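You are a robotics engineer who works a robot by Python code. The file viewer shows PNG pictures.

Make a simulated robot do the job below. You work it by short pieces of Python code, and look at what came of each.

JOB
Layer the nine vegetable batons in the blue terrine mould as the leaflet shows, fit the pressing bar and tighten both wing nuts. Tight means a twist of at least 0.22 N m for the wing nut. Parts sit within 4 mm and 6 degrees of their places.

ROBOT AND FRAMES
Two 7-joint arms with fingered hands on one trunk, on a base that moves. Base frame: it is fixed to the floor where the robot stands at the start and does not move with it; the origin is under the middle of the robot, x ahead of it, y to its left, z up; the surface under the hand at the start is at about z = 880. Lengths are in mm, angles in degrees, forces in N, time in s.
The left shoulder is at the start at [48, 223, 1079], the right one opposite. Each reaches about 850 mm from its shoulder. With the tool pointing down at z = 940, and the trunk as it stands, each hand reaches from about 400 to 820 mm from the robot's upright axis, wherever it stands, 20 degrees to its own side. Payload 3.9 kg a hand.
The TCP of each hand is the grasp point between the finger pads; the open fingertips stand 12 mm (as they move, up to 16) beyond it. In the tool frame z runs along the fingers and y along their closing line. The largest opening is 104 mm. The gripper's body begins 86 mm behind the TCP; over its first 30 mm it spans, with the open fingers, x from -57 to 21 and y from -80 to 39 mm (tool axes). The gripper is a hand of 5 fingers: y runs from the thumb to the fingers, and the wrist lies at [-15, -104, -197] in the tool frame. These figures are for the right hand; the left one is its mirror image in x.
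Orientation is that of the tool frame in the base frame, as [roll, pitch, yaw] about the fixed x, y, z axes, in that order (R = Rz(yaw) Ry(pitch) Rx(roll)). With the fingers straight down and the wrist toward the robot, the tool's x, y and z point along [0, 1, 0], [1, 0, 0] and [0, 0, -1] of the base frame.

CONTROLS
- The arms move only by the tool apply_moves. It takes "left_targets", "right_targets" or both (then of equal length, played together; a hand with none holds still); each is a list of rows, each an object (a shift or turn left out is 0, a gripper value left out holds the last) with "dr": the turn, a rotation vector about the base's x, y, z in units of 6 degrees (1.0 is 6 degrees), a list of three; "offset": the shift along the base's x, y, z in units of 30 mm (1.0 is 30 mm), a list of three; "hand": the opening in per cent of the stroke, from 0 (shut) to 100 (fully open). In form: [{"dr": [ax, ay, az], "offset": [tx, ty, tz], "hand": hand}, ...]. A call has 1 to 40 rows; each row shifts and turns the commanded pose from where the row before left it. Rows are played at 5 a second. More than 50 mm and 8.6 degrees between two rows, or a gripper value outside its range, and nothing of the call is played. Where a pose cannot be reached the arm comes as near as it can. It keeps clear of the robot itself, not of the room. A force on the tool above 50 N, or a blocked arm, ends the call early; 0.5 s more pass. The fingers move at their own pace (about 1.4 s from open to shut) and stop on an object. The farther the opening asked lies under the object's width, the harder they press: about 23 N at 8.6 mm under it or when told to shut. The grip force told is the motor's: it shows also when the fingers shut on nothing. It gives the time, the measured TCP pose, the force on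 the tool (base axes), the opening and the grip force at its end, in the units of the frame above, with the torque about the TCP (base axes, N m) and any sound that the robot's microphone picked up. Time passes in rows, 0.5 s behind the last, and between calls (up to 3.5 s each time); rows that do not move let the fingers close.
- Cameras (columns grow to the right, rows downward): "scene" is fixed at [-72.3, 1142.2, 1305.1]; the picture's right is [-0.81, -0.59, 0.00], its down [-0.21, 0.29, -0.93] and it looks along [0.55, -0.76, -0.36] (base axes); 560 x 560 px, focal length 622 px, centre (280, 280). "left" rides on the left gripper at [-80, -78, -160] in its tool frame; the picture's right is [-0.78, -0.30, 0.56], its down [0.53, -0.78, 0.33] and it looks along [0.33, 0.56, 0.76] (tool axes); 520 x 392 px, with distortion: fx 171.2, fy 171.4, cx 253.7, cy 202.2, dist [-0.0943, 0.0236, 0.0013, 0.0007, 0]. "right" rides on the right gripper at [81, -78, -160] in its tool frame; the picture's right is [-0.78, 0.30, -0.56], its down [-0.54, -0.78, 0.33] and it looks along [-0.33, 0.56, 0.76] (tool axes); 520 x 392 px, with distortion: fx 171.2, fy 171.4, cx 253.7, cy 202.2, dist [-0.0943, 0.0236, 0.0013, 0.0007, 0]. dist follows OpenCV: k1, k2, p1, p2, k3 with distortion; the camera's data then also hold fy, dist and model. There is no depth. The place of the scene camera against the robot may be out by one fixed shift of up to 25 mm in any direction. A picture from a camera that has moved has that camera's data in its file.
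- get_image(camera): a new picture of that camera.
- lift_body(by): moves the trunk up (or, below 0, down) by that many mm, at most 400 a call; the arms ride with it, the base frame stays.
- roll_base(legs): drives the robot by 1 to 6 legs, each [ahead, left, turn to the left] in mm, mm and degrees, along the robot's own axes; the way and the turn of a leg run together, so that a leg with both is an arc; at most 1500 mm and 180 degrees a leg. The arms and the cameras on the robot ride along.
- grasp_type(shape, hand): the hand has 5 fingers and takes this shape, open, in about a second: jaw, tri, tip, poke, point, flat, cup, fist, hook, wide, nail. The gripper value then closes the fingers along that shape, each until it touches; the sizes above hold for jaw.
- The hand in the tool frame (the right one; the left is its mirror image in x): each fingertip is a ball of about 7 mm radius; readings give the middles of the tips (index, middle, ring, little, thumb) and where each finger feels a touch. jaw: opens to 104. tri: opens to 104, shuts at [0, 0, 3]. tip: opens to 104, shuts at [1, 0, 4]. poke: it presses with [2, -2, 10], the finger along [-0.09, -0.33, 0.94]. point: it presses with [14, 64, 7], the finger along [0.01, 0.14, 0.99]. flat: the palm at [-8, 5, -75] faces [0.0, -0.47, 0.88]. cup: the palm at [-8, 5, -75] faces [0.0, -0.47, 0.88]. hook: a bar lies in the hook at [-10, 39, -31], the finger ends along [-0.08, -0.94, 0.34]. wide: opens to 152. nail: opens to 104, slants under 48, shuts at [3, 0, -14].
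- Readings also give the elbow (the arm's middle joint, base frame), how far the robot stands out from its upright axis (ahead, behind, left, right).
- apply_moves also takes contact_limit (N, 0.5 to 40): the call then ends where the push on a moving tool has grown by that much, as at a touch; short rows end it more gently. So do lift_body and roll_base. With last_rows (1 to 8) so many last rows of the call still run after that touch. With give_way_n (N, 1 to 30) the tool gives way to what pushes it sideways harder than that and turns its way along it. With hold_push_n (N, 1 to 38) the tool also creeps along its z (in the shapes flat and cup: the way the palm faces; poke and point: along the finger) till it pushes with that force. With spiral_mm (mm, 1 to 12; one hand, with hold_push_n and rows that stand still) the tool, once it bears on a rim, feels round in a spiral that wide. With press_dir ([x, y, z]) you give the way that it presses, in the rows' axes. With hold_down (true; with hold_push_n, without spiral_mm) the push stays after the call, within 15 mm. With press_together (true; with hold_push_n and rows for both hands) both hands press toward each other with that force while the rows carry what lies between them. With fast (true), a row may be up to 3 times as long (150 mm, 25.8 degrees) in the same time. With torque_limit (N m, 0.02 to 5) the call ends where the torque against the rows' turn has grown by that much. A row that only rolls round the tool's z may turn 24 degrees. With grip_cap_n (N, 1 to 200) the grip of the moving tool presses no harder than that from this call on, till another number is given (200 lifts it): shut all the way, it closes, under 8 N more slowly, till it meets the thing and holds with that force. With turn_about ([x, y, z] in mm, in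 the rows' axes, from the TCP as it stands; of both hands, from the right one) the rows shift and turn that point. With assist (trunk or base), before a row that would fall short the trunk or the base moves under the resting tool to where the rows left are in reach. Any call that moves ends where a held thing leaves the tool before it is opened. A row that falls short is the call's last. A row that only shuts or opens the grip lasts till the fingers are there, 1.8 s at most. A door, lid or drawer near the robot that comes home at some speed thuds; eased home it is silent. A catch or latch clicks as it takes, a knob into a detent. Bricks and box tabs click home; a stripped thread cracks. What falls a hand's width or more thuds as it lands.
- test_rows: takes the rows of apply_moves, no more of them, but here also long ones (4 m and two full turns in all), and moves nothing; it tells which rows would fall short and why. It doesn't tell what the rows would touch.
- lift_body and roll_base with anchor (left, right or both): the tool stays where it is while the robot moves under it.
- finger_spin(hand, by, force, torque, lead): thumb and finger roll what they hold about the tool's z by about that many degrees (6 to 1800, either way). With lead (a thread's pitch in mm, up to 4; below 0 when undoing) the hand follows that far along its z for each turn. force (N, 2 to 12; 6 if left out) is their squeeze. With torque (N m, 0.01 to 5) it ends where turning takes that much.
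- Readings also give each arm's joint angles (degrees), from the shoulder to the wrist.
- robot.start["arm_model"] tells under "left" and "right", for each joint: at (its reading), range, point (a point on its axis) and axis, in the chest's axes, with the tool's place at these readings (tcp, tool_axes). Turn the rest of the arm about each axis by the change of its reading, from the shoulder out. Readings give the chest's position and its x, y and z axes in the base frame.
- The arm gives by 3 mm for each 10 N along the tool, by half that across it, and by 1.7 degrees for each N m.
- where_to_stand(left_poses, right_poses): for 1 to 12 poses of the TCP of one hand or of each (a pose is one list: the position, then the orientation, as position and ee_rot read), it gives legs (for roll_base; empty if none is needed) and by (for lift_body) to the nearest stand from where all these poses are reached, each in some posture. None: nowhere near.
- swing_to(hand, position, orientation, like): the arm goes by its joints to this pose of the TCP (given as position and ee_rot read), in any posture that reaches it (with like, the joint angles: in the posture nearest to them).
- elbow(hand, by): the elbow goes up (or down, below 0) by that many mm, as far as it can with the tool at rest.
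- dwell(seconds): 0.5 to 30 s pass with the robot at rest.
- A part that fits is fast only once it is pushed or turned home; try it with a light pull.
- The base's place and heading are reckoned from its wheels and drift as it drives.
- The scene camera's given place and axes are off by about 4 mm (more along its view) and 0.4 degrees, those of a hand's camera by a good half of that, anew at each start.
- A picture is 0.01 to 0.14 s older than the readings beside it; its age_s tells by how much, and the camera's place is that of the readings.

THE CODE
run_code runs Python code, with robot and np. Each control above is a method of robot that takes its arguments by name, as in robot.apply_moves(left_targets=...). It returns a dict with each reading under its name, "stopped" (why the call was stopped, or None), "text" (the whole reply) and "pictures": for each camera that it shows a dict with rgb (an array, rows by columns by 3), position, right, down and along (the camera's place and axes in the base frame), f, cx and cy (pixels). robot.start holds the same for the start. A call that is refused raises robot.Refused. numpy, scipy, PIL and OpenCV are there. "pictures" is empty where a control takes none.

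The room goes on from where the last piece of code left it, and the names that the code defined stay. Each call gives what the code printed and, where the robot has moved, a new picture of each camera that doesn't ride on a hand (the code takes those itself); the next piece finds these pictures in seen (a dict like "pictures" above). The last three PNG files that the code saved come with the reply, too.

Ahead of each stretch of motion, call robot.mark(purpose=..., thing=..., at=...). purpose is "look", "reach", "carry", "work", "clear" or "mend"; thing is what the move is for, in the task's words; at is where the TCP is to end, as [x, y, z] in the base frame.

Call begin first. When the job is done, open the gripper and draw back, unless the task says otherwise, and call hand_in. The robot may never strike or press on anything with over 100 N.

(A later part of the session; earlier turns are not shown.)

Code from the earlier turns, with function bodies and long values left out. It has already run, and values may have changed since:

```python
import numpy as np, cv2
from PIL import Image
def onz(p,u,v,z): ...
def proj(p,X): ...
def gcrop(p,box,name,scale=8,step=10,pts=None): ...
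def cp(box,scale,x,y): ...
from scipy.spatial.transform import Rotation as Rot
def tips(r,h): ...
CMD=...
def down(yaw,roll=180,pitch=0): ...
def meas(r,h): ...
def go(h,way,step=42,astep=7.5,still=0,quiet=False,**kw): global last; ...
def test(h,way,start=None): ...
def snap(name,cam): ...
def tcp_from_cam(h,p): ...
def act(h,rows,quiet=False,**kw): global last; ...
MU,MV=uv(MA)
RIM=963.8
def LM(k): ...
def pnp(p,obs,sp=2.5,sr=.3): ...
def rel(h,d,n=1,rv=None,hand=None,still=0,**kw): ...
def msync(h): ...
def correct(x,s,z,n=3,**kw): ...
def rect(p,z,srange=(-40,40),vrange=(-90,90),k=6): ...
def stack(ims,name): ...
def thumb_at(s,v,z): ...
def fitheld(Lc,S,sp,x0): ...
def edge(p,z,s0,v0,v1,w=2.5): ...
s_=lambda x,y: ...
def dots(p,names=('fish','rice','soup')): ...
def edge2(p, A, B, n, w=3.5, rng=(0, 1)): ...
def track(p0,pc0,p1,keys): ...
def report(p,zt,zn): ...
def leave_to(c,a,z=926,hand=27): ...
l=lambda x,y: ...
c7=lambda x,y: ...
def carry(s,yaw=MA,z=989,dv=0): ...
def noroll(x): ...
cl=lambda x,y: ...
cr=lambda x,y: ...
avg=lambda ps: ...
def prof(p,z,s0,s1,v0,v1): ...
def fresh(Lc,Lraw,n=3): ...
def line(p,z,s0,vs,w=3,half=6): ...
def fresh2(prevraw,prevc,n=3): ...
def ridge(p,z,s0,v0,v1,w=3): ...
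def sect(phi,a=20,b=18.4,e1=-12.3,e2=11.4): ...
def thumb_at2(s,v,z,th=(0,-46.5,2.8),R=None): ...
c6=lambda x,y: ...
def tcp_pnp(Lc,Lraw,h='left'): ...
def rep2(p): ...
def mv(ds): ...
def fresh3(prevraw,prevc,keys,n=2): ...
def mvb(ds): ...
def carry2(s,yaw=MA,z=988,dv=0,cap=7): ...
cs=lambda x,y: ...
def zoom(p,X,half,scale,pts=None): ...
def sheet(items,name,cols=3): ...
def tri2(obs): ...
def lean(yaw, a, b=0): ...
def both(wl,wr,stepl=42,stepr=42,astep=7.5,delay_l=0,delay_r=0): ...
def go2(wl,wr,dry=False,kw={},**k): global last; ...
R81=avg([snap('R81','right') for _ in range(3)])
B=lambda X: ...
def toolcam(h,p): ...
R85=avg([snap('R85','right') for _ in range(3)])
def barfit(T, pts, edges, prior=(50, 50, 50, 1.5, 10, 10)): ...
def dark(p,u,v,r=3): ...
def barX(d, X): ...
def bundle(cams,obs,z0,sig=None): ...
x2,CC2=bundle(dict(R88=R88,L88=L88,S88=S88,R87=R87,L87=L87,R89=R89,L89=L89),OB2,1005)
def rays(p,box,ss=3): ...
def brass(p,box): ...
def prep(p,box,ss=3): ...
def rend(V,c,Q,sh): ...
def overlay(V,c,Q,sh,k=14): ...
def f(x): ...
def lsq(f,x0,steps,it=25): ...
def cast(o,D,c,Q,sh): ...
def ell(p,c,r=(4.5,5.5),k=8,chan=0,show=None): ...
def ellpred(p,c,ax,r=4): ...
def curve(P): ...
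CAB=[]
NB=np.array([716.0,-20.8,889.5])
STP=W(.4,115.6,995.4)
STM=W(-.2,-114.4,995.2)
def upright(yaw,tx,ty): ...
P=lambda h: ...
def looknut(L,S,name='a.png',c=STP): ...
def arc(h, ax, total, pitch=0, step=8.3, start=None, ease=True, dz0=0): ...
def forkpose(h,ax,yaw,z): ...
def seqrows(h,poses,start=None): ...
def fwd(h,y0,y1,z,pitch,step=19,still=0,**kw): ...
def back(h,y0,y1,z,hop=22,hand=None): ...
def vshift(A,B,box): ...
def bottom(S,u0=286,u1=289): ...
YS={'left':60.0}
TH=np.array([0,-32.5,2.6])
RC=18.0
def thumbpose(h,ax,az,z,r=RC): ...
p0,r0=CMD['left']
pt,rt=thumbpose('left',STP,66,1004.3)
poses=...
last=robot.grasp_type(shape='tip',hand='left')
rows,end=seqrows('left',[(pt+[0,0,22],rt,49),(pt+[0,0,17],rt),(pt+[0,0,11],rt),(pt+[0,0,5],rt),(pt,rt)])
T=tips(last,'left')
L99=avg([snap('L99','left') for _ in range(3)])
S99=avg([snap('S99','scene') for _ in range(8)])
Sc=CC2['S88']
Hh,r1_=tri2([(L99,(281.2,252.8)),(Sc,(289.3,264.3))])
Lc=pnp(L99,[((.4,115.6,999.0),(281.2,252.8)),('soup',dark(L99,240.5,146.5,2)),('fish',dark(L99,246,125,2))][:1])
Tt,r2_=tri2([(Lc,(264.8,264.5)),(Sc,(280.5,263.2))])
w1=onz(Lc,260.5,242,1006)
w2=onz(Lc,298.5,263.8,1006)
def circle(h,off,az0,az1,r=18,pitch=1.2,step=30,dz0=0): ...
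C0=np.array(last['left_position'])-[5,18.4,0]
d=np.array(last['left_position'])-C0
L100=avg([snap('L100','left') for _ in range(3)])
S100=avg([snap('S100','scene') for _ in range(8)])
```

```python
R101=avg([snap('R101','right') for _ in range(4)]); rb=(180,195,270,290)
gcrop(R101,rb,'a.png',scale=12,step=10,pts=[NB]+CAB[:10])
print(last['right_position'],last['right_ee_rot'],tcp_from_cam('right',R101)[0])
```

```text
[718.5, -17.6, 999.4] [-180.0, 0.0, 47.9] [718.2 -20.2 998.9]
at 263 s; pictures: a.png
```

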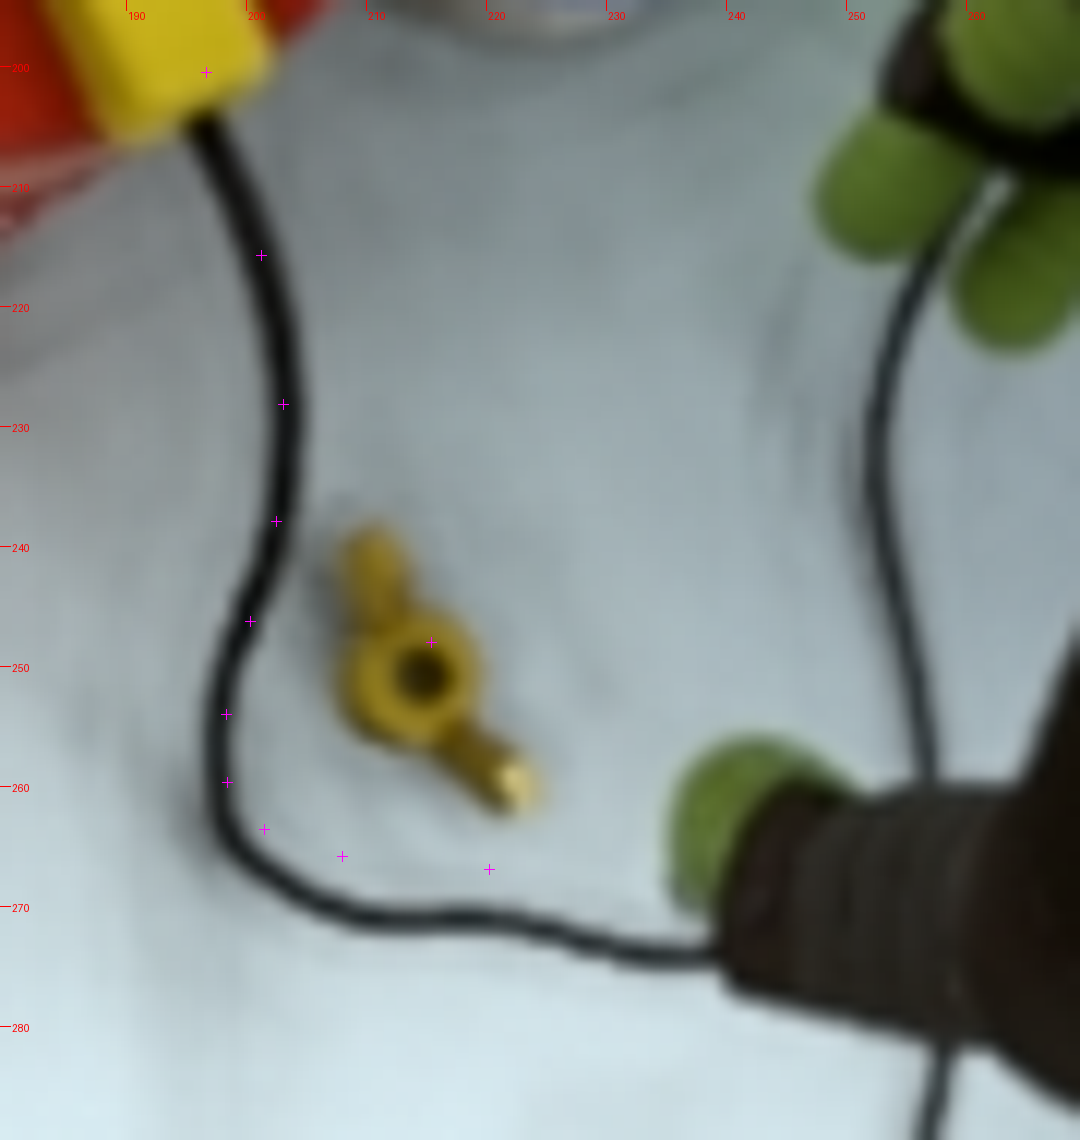

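```python
NB2=onz(R101,214.5,250.6,890.5); a=onz(R101,*cp(rb,12,375,535),901); b=onz(R101,*cp(rb,12,522,800),901); print(NB2,a,b,np.degrees(np.arctan2(*(a-b)[1::-1])))
for yaw in(48,55):
    Q=down(yaw).inv()
    print(yaw,[np.round(Q.apply(onz(R101,*cp(rb,12,*q),882)-NB2)[:2]).tolist() for q in[(230,840),(300,895),(390,920),(500,918),(600,945),(700,957)]])
    print('  rising',[np.round(Q.apply(c+[-3,0,0]-NB2)).tolist() for c in CAB[:7]])
    print('  fish',[np.round(Q.apply(onz(R101,*cp(rb,12,*q),z)-NB2)).tolist() for q,z in[((930,760),882),((890,560),882),((878,440),895),((905,310),920)]])
```

```text
[712.6 -17.6 890.5] [731.4 -12.3 901. ] [693.2 -22.2 901. ] 14.556362966914426
48 [[12.0, -28.0], [0.0, -31.0], [-13.0, -29.0], [-27.0, -22.0], [-43.0, -20.0], [-58.0, -16.0]]
  rising [[69.0, 14.0, -88.0], [55.0, 5.0, -79.0], [44.0, -3.0, -67.0], [36.0, -10.0, -54.0], [30.0, -16.0, -37.0], [24.0, -22.0, -19.0], [16.0, -26.0, -4.0]]
  fish [[-86.0, 27.0, 9.0], [-67.0, 53.0, 9.0], [-52.0, 63.0, -4.0], [-36.0, 71.0, -29.0]]
55 [[15.0, -26.0], [4.0, -30.0], [-9.0, -30.0], [-24.0, -26.0], [-40.0, -25.0], [-56.0, -23.0]]
  rising [[67.0, 23.0, -88.0], [54.0, 12.0, -79.0], [44.0, 3.0, -67.0], [37.0, -5.0, -54.0], [32.0, -12.0, -37.0], [26.0, -19.0, -19.0], [19.0, -24.0, -4.0]]
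  fish [[-88.0, 16.0, 9.0], [-73.0, 44.0, 9.0], [-59.0, 57.0, -4.0], [-44.0, 66.0, -29.0]]
at 263 s; pictures: none, as the robot has not moved
```

```python
robot.mark(purpose='reach',thing='wing nut',at=[713,-17,892])
last=robot.grasp_type(shape='tip',hand='right'); print(last['stopped'],last['right_fingertips'])
msync('right'); tgt=np.array([712.6,-16.3])
go('right',[(np.r_[tgt,950],down(48),25,12),(np.r_[tgt,914],down(48),None,9)],still=1,grip_cap_n=8)
R102=avg([snap('R102','right') for _ in range(4)]); TR=toolcam('right',R102); F=np.array(last['right_fingertips'])
rb=(205,190,285,280); gcrop(TR,rb,'a.png',scale=12,step=5,pts=F[[0,4]]); print(tcp_from_cam('right',R102)[0])
Image.fromarray(R102['rgb']).resize((1040,784),Image.BICUBIC).save('r.png')
```

```text
None [[-0.7, 58.4, 1.6], [-8.6, -4.3, -44.2], [-24.9, -7.0, -55.2], [-35.3, -9.0, -62.0], [0.2, -58.5, 1.6]]
t 266.2 stopped None
  right_position [712.2, -16.7, 914.6]
  right_ee_rot [179.9, 0.0, 47.9]
  right_force [0.4, -0.1, -0.6]
  right_moment [-0.02, -0.02, -0.01]
  right_finger_gap 24.7
  right_gripper_force 0.1
  right_shape tip
  right_fingertips [[-0.2, 20.0, 3.6], [-8.9, -4.2, -47.2], [-24.9, -7.0, -55.2], [-36.4, -8.1, -62.2], [0.5, -21.0, 3.1]]
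  right_joint angles [104.8, 9.8, -100.7, 48.4, -114.9, 82.0, -97.1]
  right joints allow a turn about the tool's z of [20.0, -60.0]
  rows 10 cmd [712.6 -16.3 914. ] err [-0.4 -0.4  0.6]
[712.  -17.4 913.5]
at 266 s; pictures: scene, a.png, r.png
```

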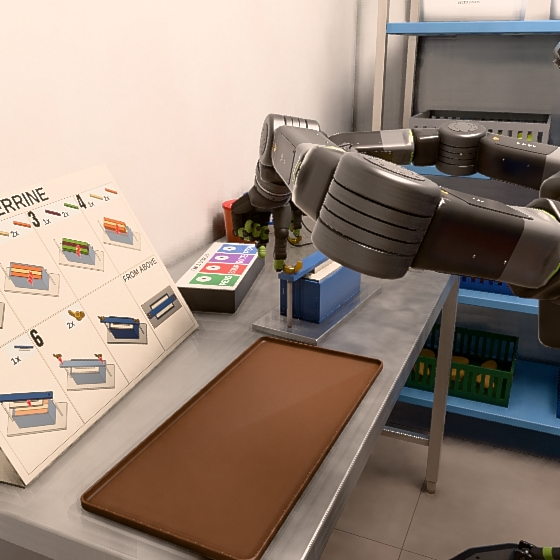

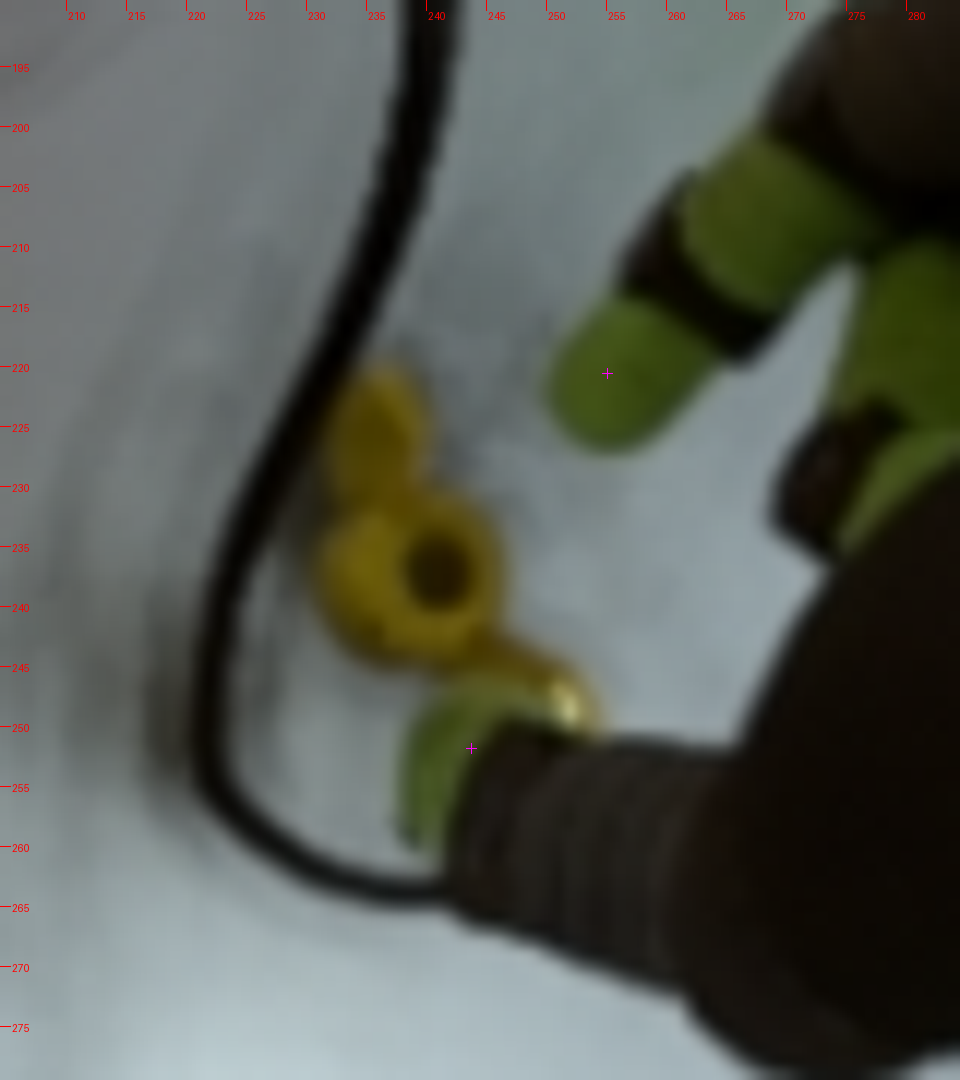

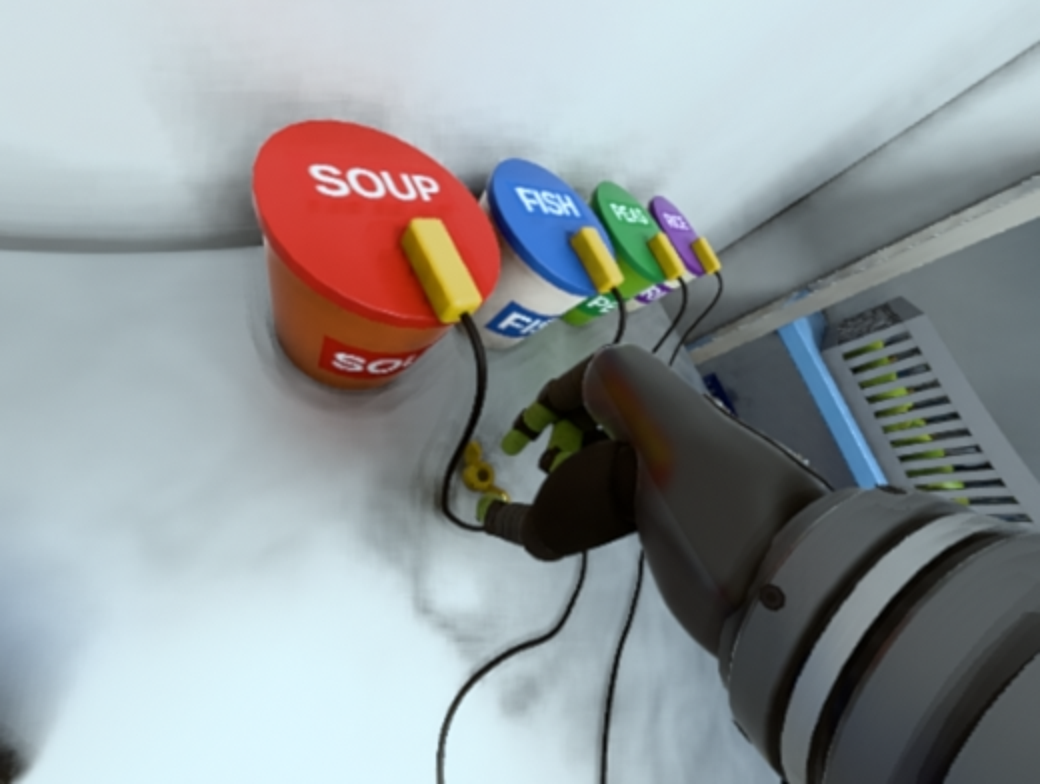

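```python
for z in(22,24,26): print(z,onz(TR,241.1,237.2,z))
print(onz(TR,255.4,221.8,3.6),onz(TR,245,253,3.1))
print(tri2([(R101,(214.5,250.6)),(R102,(241.1,237.2))]),tri2([(R101,(214.5,250.6)),(R102,(241.1,237.2)),(R85,(200.6,78)),(R81,(187,106.7))]))
```

```text
22 [ 1.2  0.2 22. ]
24 [ 0.3  1.1 24. ]
26 [-0.6  2.  26. ]
[-1.1 18.8  3.6] [ -1.3 -21.5   3.1]
(array([712.9, -18.2, 889.2]), array([-0.1, -0.1,  0.1,  0.1])) (array([714.2, -20.1, 888.6]), array([ 0.7, -1.2,  0.8, -1.2, -2.2, -0.2, -1.2,  0.5]))
at 266 s; pictures: none, as the robot has not moved
```

```python
msync('right'); p0,r0=CMD['right']; t=p0+r0.apply([1.2,1.7,0])
go('right',[(np.r_[t[:2],898],r0,None,6),(np.r_[t[:2],888],r0,None,1.7)],contact_limit=2.0)
R103=avg([snap('R103','right') for _ in range(4)]); TR=toolcam('right',R103); F=np.array(last['right_fingertips'])
TR['rgb']=np.clip(TR['rgb']*1.6,0,255).astype(np.uint8); gcrop(TR,rb,'a.png',scale=12,step=5,pts=F[[0,4]]); print(tcp_from_cam('right',R103)[0])
```

```text
t 268.2 stopped stopped in row 7 (right hand): the force on the tool changed by as much as was asked; the commanded pose now lies on the row's line, as far along as the tool got
  right_position [714.3, -17.0, 891.8]
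  right_ee_rot [-179.9, 0.2, 48.1]
  right_force [-0.2, -0.1, -0.5]
  right_moment [0.01, -0.06, -0.01]
  right_finger_gap 27.2
  right_gripper_force 0.1
  right_shape tip
  right_fingertips [[-0.2, 20.0, 3.6], [-8.9, -4.2, -47.2], [-24.9, -7.0, -55.2], [-36.4, -8.1, -62.2], [0.5, -21.0, 3.1]]
  right_touch [[3.5, 20.8, 12.2], None, None, None, None]
  right_joint angles [102.9, 9.4, -101.4, 47.8, -115.7, 80.2, -96.2]
  right joints allow a turn about the tool's z of [20.0, -60.0]
  stopped in row 7 (right hand) the force on the tool changed by as much as was asked; the commanded pose now lies on the row's line, as far along as the tool got
  rows 9 cmd [714.3 -17.  891.8] err [0. 0. 0.]
[712.2 -19.3 891.6]
at 268 s; pictures: scene, a.png
```

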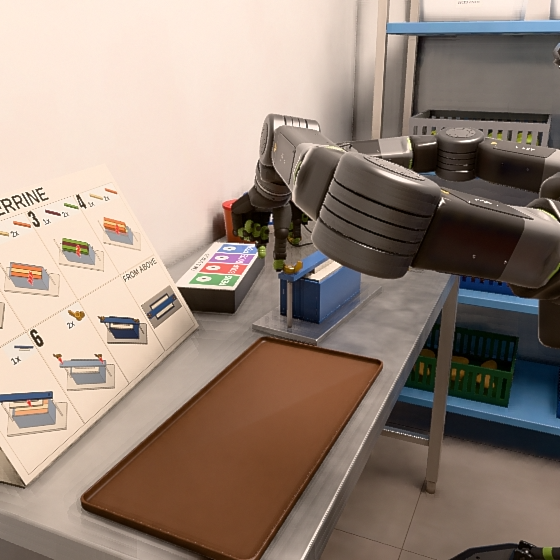

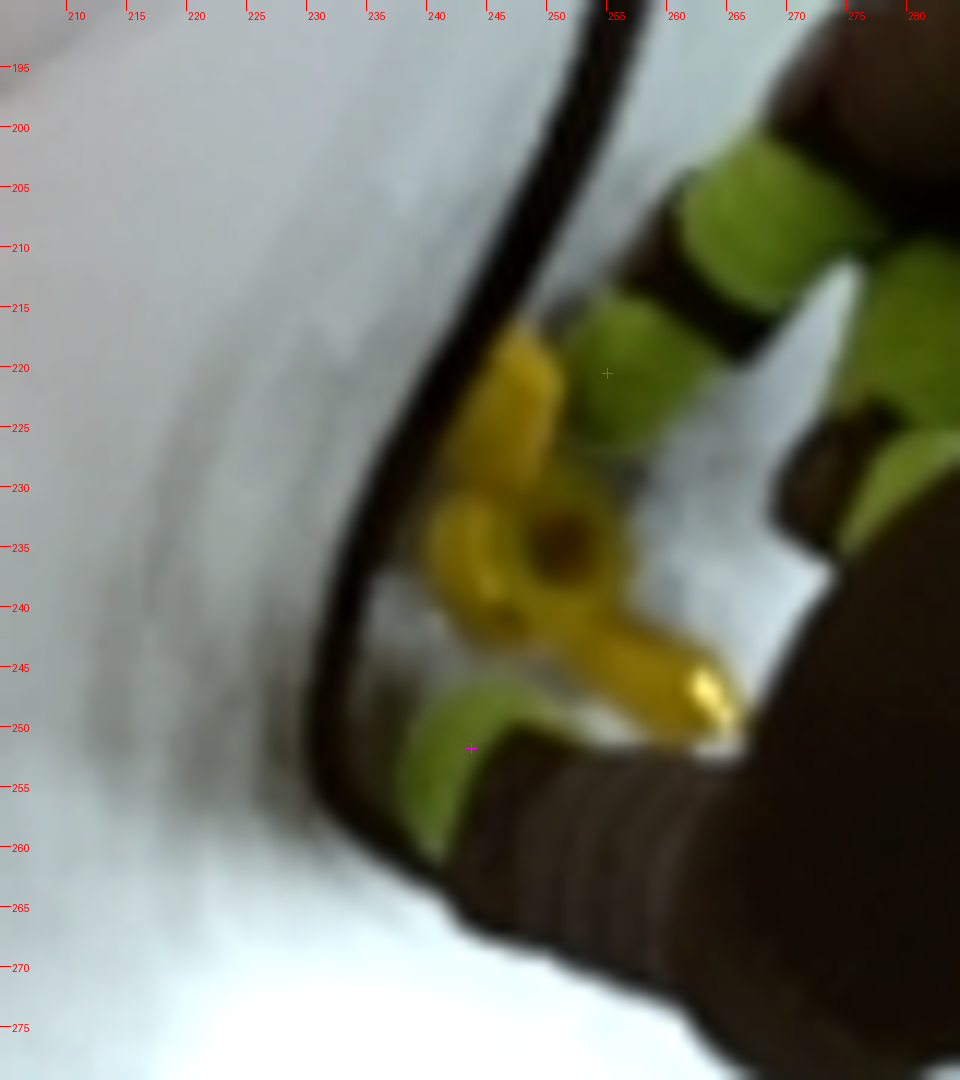

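```python
d=CMD['right'][1].apply([0.4,1.0,0])
act('right',[{'offset':(d/30).tolist(),'hand':0},{'offset':[0,0,0]},{'offset':[0,0,0]}],grip_cap_n=9,hold_push_n=1.5)
R104=avg([snap('R104','right') for _ in range(4)]); TR=toolcam('right',R104); F=np.array(last['right_fingertips'])
TR['rgb']=np.clip(TR['rgb']*1.6,0,255).astype(np.uint8); gcrop(TR,rb,'a.png',scale=12,step=5,pts=F[[0,4]])
```

```text
t 269.3 stopped None
  right_position [715.1, -17.8, 892.1]
  right_ee_rot [180.0, 0.1, 48.0]
  right_force [-0.1, 0.1, 0.9]
  right_mean force [0.1, -0.32, 1.36]
  right_moment [-0.01, 0.0, -0.04]
  right_finger_gap 12.0
  right_gripper_force 8.6
  right_shape tip
  right_fingertips [[0.6, 12.6, 3.8], [-9.7, -4.6, -48.5], [-24.8, -6.8, -57.0], [-35.8, -8.1, -62.3], [0.6, -15.8, 2.6]]
  right_touch [[1.0, 8.5, 4.5], None, None, None, [-0.6, -8.6, 3.2]]
  right_joint angles [102.8, 9.3, -101.4, 47.2, -115.7, 80.0, -96.6]
  right joints allow a turn about the tool's z of [20.0, -60.0]
at 269 s; pictures: scene, a.png
```

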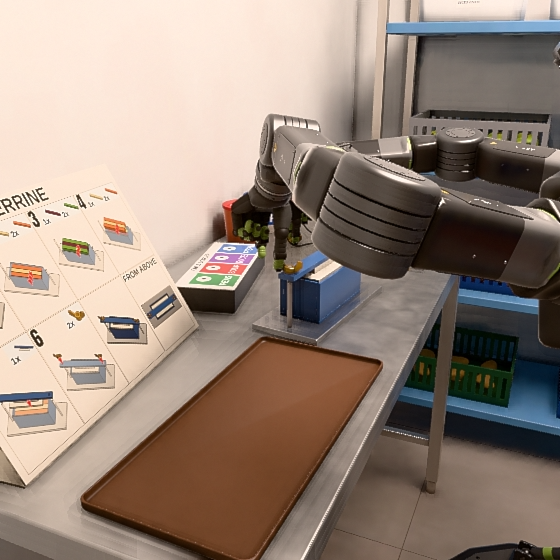

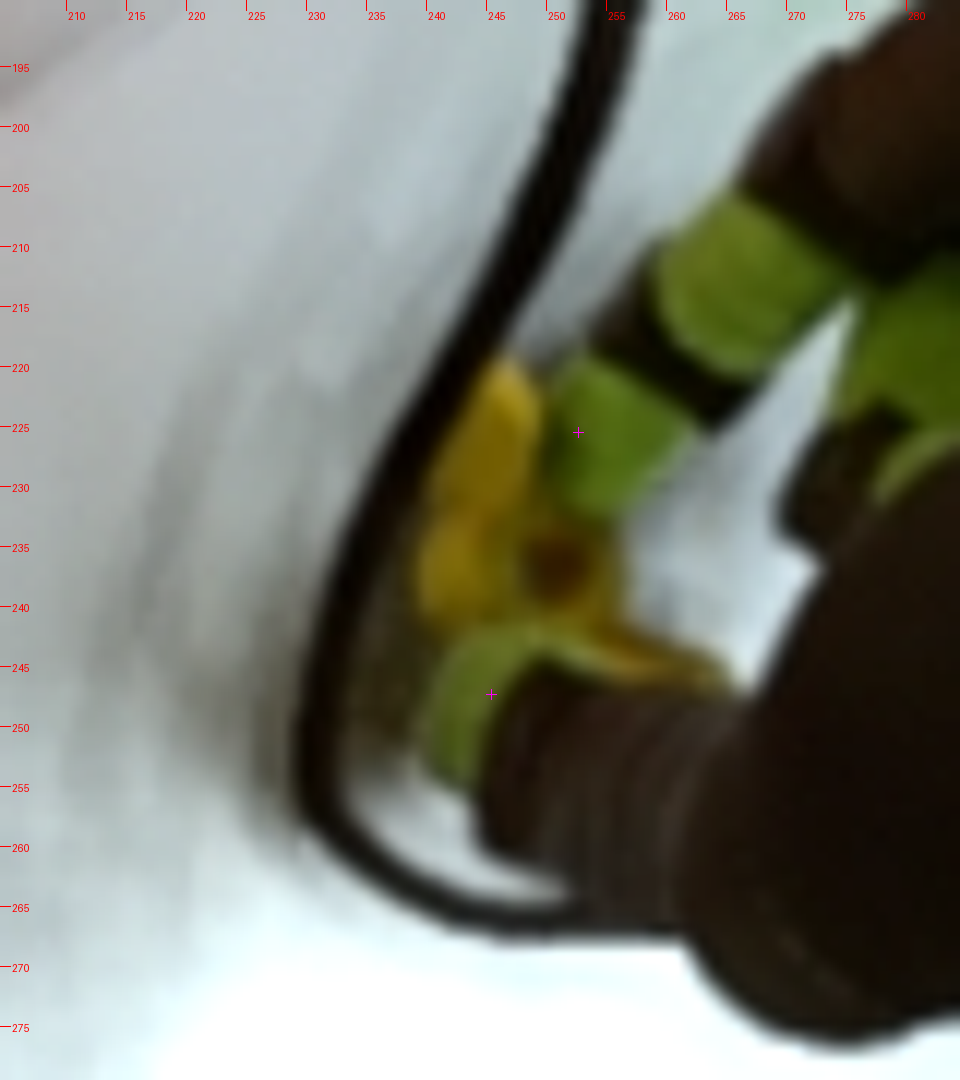

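```python
robot.mark(purpose='carry',thing='wing nut',at=[458,162,1003])
rel('right',[0,0,24],n=3,still=1)
R105=avg([snap('R105','right') for _ in range(4)]); TR=toolcam('right',R105); F=np.array(last['right_fingertips'])
TR['rgb']=np.clip(TR['rgb']*1.6,0,255).astype(np.uint8); gcrop(TR,rb,'a.png',scale=12,step=5,pts=F[[0,4]])
print(ell(R104,(250.8,236.6),(4,4)),ell(R105,(250.8,236.6),(4,4)))
```

```text
t 270.4 stopped None
  right_position [715.1, -18.0, 916.7]
  right_ee_rot [-179.9, 0.1, 48.0]
  right_force [-0.4, -0.2, -0.1]
  right_moment [0.0, -0.02, -0.01]
  right_finger_gap 12.6
  right_gripper_force 8.3
  right_shape tip
  right_fingertips [[0.6, 12.6, 3.8], [-9.5, -2.6, -57.7], [-25.1, -6.6, -64.7], [-36.4, -5.8, -69.8], [0.6, -15.8, 2.6]]
  right_touch [[1.3, 7.6, 3.4], None, None, None, [-1.3, -10.3, 2.9]]
  right_joint angles [104.9, 9.5, -100.7, 47.5, -114.7, 81.8, -97.7]
  right joints allow a turn about the tool's z of [20.0, -60.0]
(array([251. , 236.5]), array([6. , 4.8]), np.float64(135.9)) (array([251.9, 236.6]), array([5.8, 4. ]), np.float64(120.8))
at 270 s; pictures: scene, a.png
```

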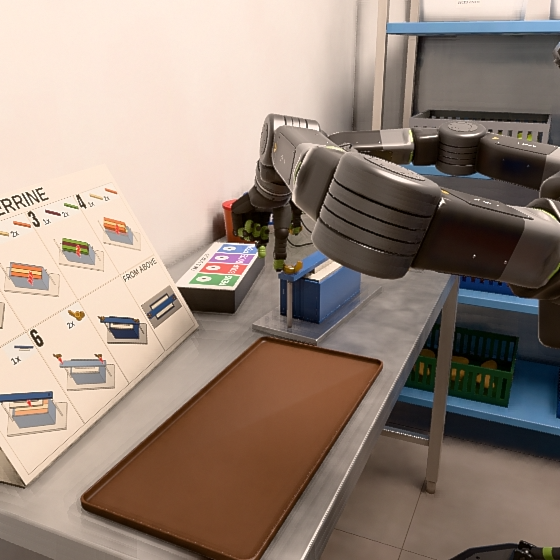

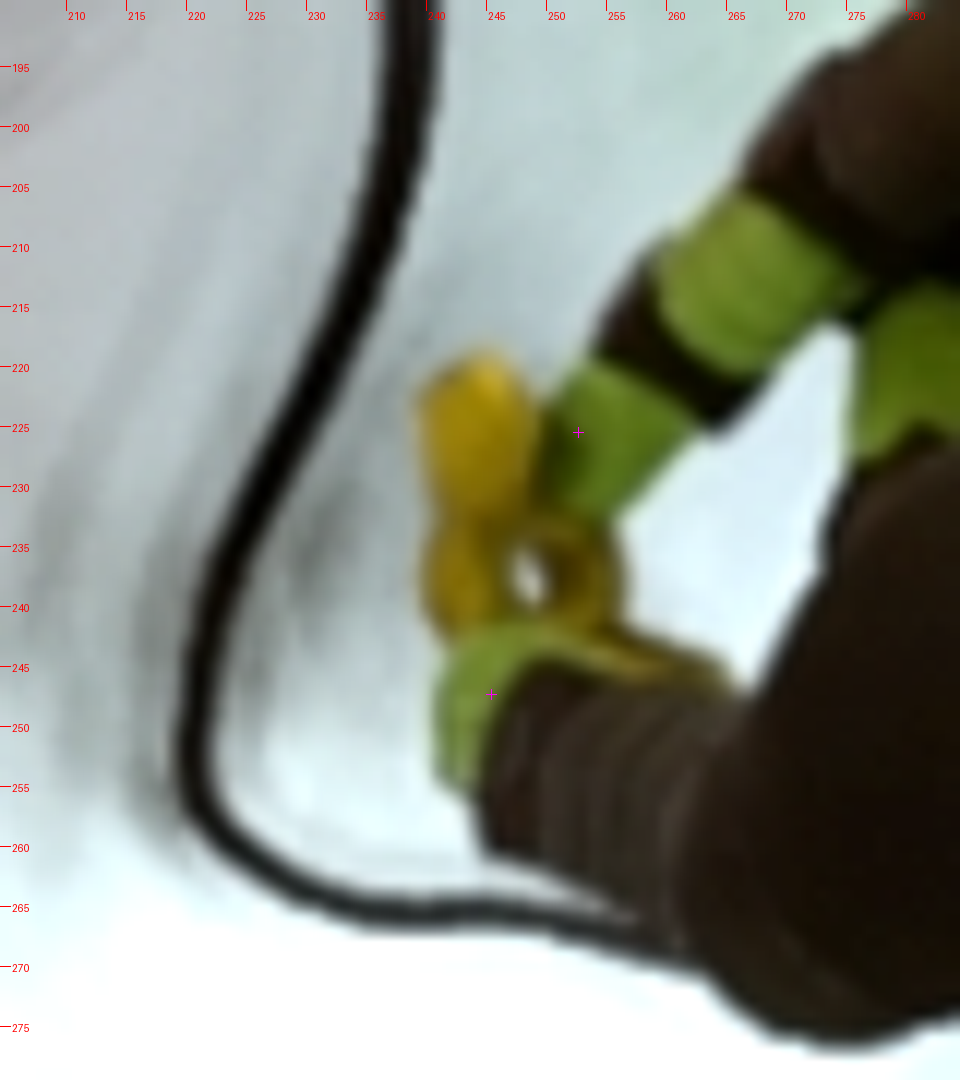

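```python
msync('right'); p0,r0=CMD['right']; YB=110
pB=STM+[.5,1.5,17.5]
w=[(p0+[-4,0,34],r0,None,18),([640,30,1015],down(66),None,34),([490,142,1030],down(102),None,36),(pB+[3,-2,6],down(YB),None,17),(pB,down(YB),None,4)]
print(test('right',w).split('\n')[0])
print(test('right',w+[(pB+[0,0,-9],down(y)) for y in(110,80,50,20,-10,-40)]).split('\n')[0][:300])
go('right',w,still=1)
R106=avg([snap('R106','right') for _ in range(4)]); L106=avg([snap('L106','left') for _ in range(4)])
gcrop(dict(R106,rgb=np.clip(R106['rgb']*1.2,0,255).astype(np.uint8)),(190,185,290,285),'a.png',scale=10,step=5,pts=[STM,STM-[0,0,9.2]])
gcrop(L106,(335,40,415,110),'b.png',scale=13,step=5,pts=[STM,STM-[0,0,9.2]])
Image.fromarray(R106['rgb']).resize((1040,784),Image.BICUBIC).save('r.png')
```

```text
every row is in reach
right hand would fall short: row 11 (row 11: the arm would meet the robot's body; short by 1.0 mm and 17.0 degrees; the last pose is in reach with the trunk moved by 50.0 mm; with assist the robot looks for a place from which the rows are in reach)
t 274.4 stopped None
  right_position [457.5, 166.0, 1014.0]
  right_ee_rot [-179.8, -0.1, 110.1]
  right_force [0.3, 0.0, 0.0]
  right_moment [0.02, -0.01, 0.0]
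  right_finger_gap 12.6
  right_gripper_force 9.2
  right_shape tip
  right_fingertips [[0.6, 12.6, 3.8], [-8.9, -1.7, -57.8], [-25.2, -4.2, -66.4], [-37.4, -6.4, -70.6], [1.1, -15.2, 2.6]]
  right_touch [[1.4, 6.8, 4.2], None, None, None, [-0.3, -9.4, 2.9]]
  right_joint angles [116.7, 20.6, -86.6, 109.1, -104.2, 80.6, -108.6]
  right joints allow a turn about the tool's z of [120.0, -40.0]
  rows 18 cmd [ 458.1  164.6 1012.7] err [-0.6  1.4  1.3]
at 274 s; pictures: scene, a.png, b.png, r.png
```

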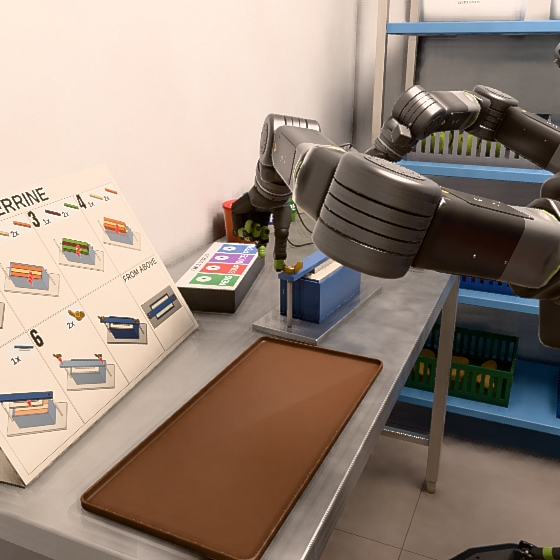

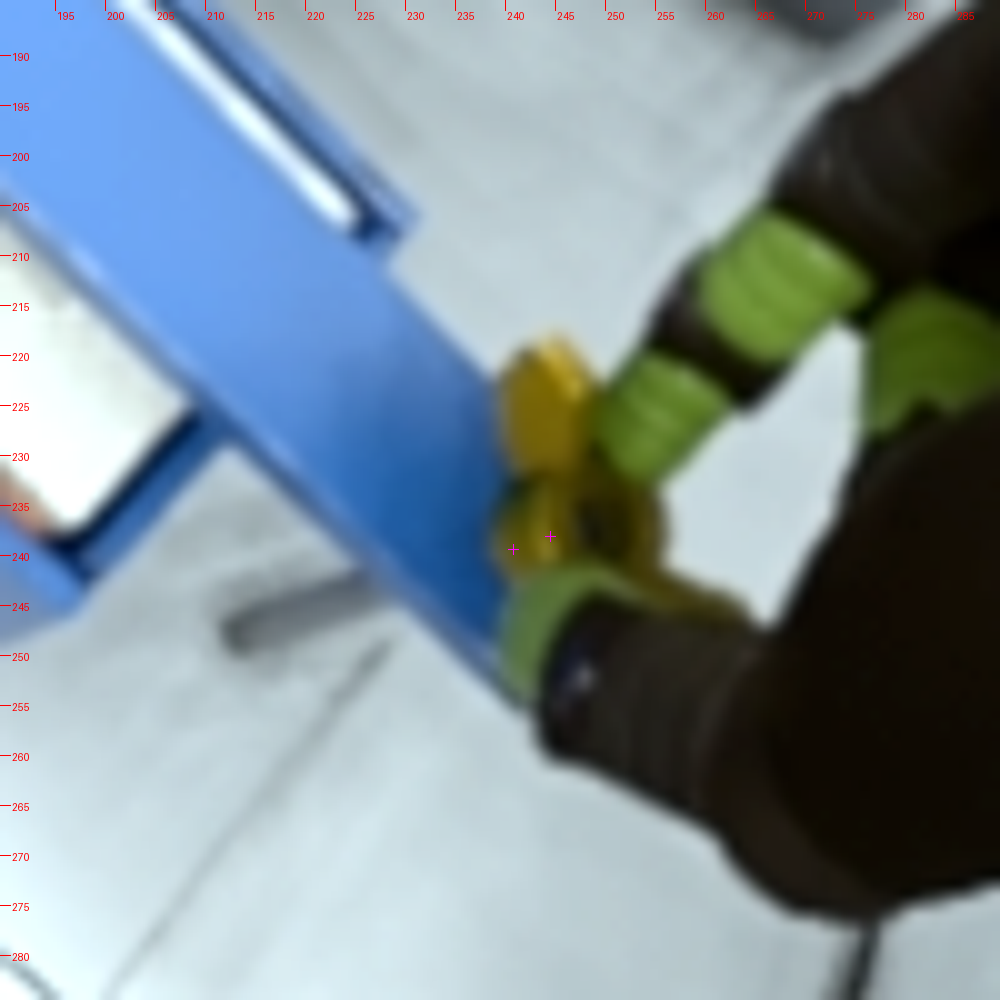

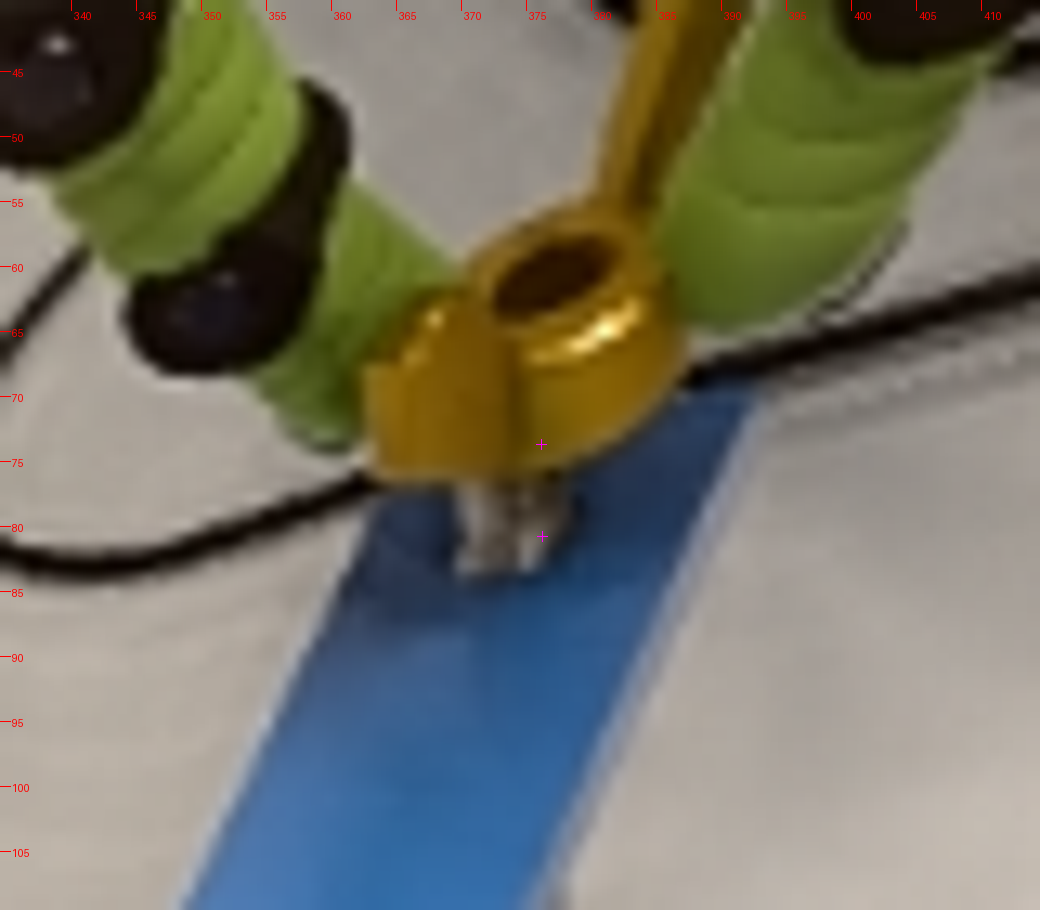

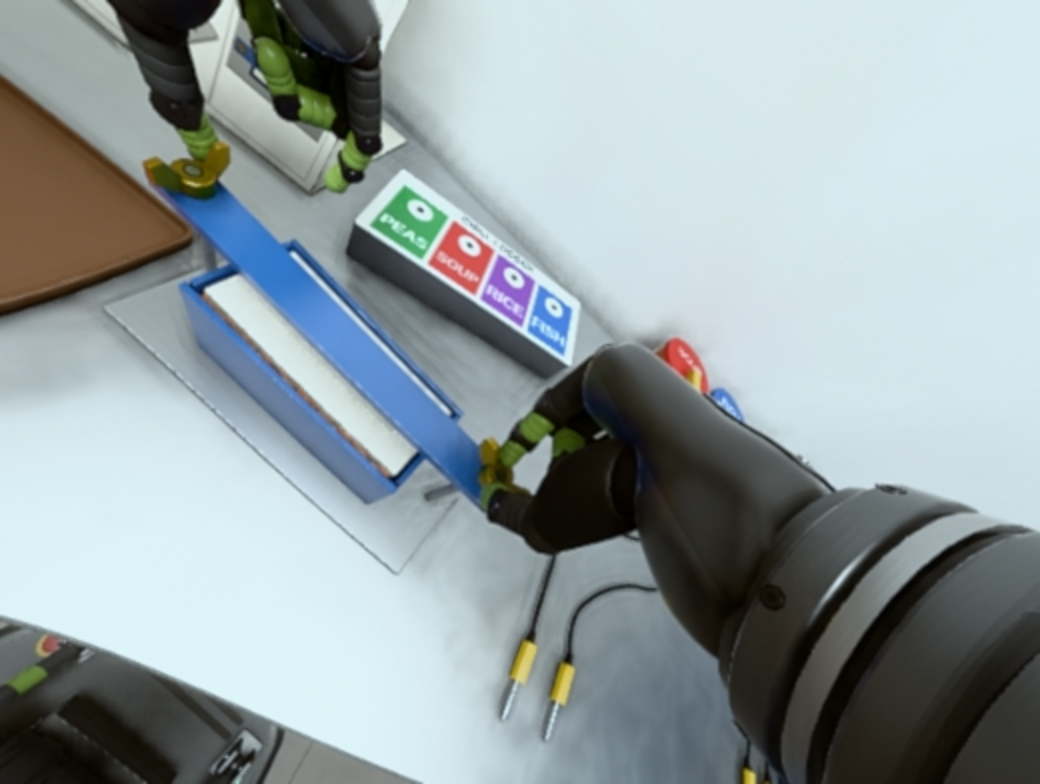

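```python
Lc=pnp(L106,[((-.2,-114.4,986),(374.0,81.2)),((.4,115.6,996.3),(282.2,262.3)),('soup',dark(L106,233.5,171.5,2)),('rice',dark(L106,240,147.5,2)),('fish',dark(L106,246,126,2)),((-37,82.4,891),(695/2,517/2))])
Rc=pnp(R106,[((-.2,-114.4,891),(213.5,247.6)),((.4,115.6,996.3),(193/2-.25,171/2-.25)),('soup',dark(R106,234.7,122,2)),('rice',dark(R106,257,138,2)),('fish',dark(R106,276.7,153.3,2)),((37,-83,RIM),(231.3,205.8)),((-37,-83,RIM),(197.5,245))])
sh_=[]; e=ell(L106,(377.1,60.7),(7,4.6),show=sh_); print(e)
X,res=tri2([(Lc,e[0]),(Rc,(249.7,237.2))]); pr,rr=meas(last,'right'); print(X-STM,res,'in tool',rr.inv().apply(X-pr))
for ts,tv in[(0,0),(0,5),(0,10),(5,0),(-5,0),(5,5),(-5,5),(10,5)]:
    print(ts,tv,ellpred(Lc,X,np.tan(np.radians(ts))*MU+np.tan(np.radians(tv))*MV+[0,0,1]))
V=prep(L106,(355,25,400,88)); V['p']=Lc; SH2=np.array([8.8,9.5,4,14,2.2,11.7,7,58,2.3]); ims=[]
for ts,tv in[(0,0),(0,6),(5,6)]:
    Q=Rot.from_rotvec(np.radians(ts)*MV-np.radians(tv)*MU)*Rot.from_euler('z',77,degrees=True); ims.append(overlay(V,X,Q,SH2,11))
sheet(ims,'a.png',3)
```

```text
pnp [-0.9 -3.7 -2.5] [-0.   0.1 -0. ] res [-0.2  0.2  0.  -0.2 -0.1 -0.2 -0.1 -0.2  0.1 -0.   0.3  0.2]
pnp [-1.4 -2.4 -0.2] [ 0.2  0.1 -0. ] res [-0.3 -0.7  0.1 -0.1 -0.  -0.  -0.1 -0.  -0.3 -0.   0.6  0.3 -0.2  0.4]
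(array([377. ,  60.9]), array([10.4,  4.8]), np.float64(153.0))
[-3.1 -1.7 13.6] [ 0.5  0.3  0.5 -0.4] in tool [-3.3 -4.4  5.2]
0 0 (array([10. ,  4.8]), np.float64(154.3))
0 5 (array([10.1,  5.3]), np.float64(151.2))
0 10 (array([10.3,  5.7]), np.float64(147.9))
5 0 (array([10.2,  4.5]), np.float64(151.2))
-5 0 (array([9.7, 5.1]), np.float64(157.6))
5 5 (array([10.3,  5. ]), np.float64(148.4))
-5 5 (array([9.9, 5.6]), np.float64(154.0))
10 5 (array([10.5,  4.7]), np.float64(145.7))
at 274 s; pictures: a.png
```

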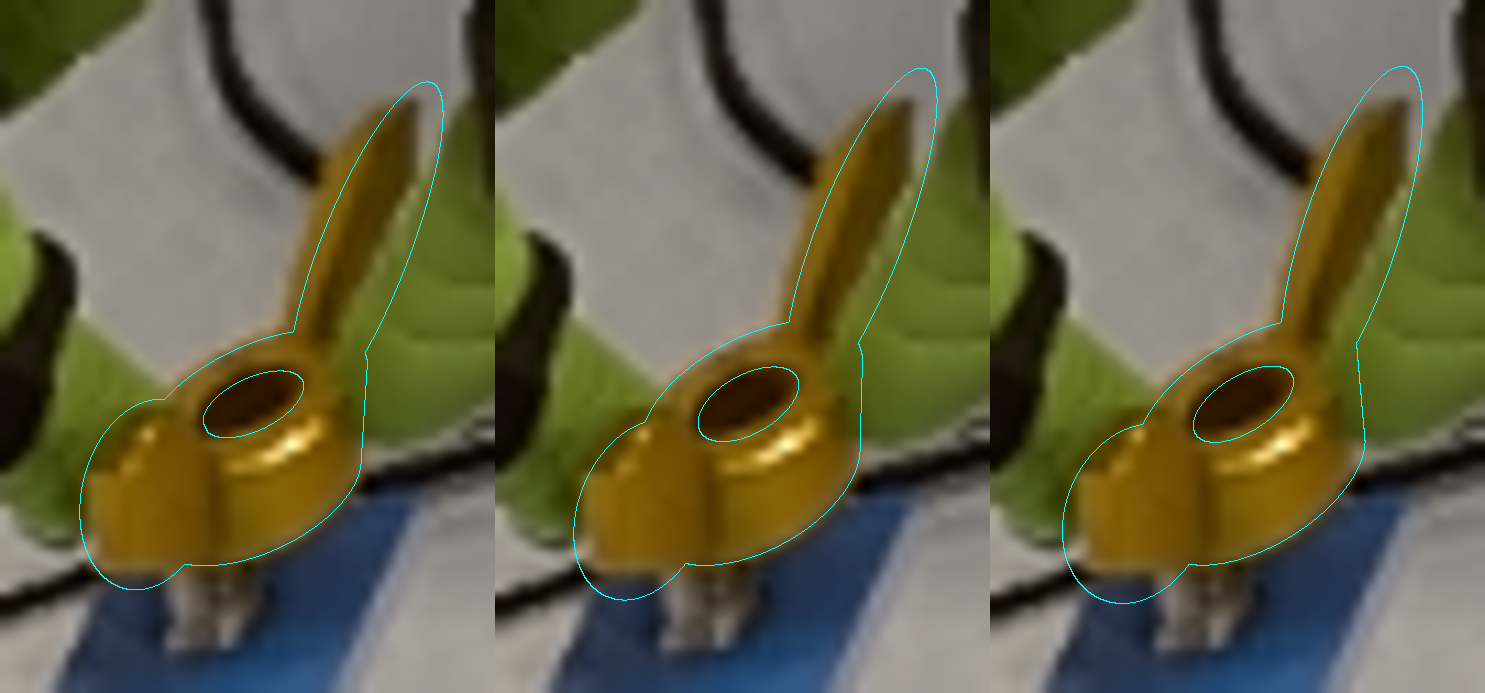

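```python
t,r=tcp_from_cam('right',Rc); print(t-STM)
X2=onz(Rc,249.7,237.2,t[2]-2.9); print(X2-STM, onz(Lc,377,60.9,X2[2])-STM)
gcrop(dict(R106,rgb=np.clip(R106['rgb']*2.0,0,255).astype(np.uint8)),(232,222,268,252),'a.png',scale=25,step=5,pts=None)
```

```text
[-1.1 -0.5 16. ]
[-3.6 -1.7 13.1] [-2.2 -3.  13.1]
at 274 s; pictures: a.png
```

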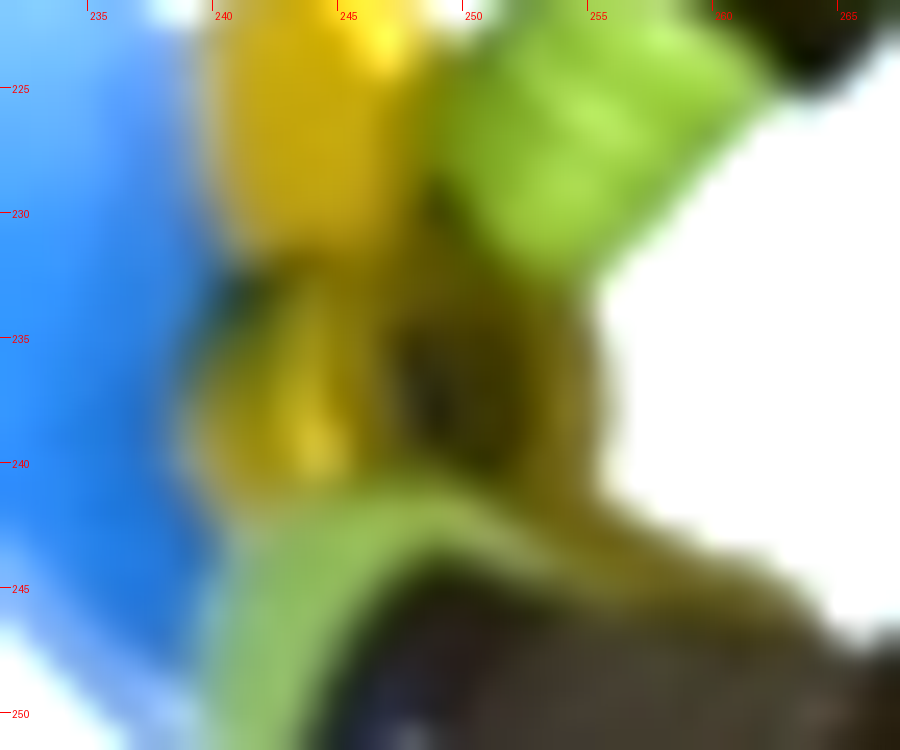

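```python
rows=[{'offset':(np.array(d)/30).tolist()} for d in [(2.2,1.3,-.3),(.7,.4,-1.2)]+[(0,0,-1.5)]*5]
act('right',rows,contact_limit=2.5); print([l for l in last['text'].split('\n') if 'sound' in l or 'hear' in l])
L107=avg([snap('L107','left') for _ in range(4)]); R107=avg([snap('R107','right') for _ in range(4)])
e=ell(L107,(375,66),(7,4.6)); print(e,[ (h,np.round(proj(Lc,STM+[0,0,h])[0],1)) for h in(10,8,6,4)])
gcrop(L107,(335,40,415,110),'b.png',scale=13,step=5); gcrop(R107,(215,205,285,275),'a.png',scale=12,step=5)
```

```text
t 276.5 stopped stopped in row 7 (right hand): the force on the tool changed by as much as was asked; the commanded pose now lies on the row's line, as far along as the tool got
  right_position [459.6, 167.0, 1006.1]
  right_ee_rot [-179.8, -0.1, 110.1]
  right_force [0.2, -1.5, 2.0]
  right_moment [-0.02, -0.01, 0.02]
  right_finger_gap 12.7
  right_gripper_force 8.6
  right_shape tip
  right_fingertips [[1.0, 11.4, 3.9], [-8.9, -1.7, -57.8], [-25.2, -4.2, -66.4], [-37.4, -6.4, -70.6], [-0.8, -14.5, 3.4]]
  right_touch [[1.6, 6.6, 3.7], None, None, None, [-0.1, -10.7, 3.0]]
  right_joint angles [115.9, 20.2, -87.2, 108.7, -105.2, 80.0, -108.4]
  right joints allow a turn about the tool's z of [120.0, -40.0]
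  stopped in row 7 (right hand) the force on the tool changed by as much as was asked; the commanded pose now lies on the row's line, as far along as the tool got
[]
(array([375.2,  67.5]), array([12.4,  6.9]), np.float64(160.2)) [(10, array([373.5,  66. ])), (8, array([373.6,  67.7])), (6, array([373.6,  69.4])), (4, array([373.6,  71.1]))]
at 277 s; pictures: scene, b.png, a.png
```

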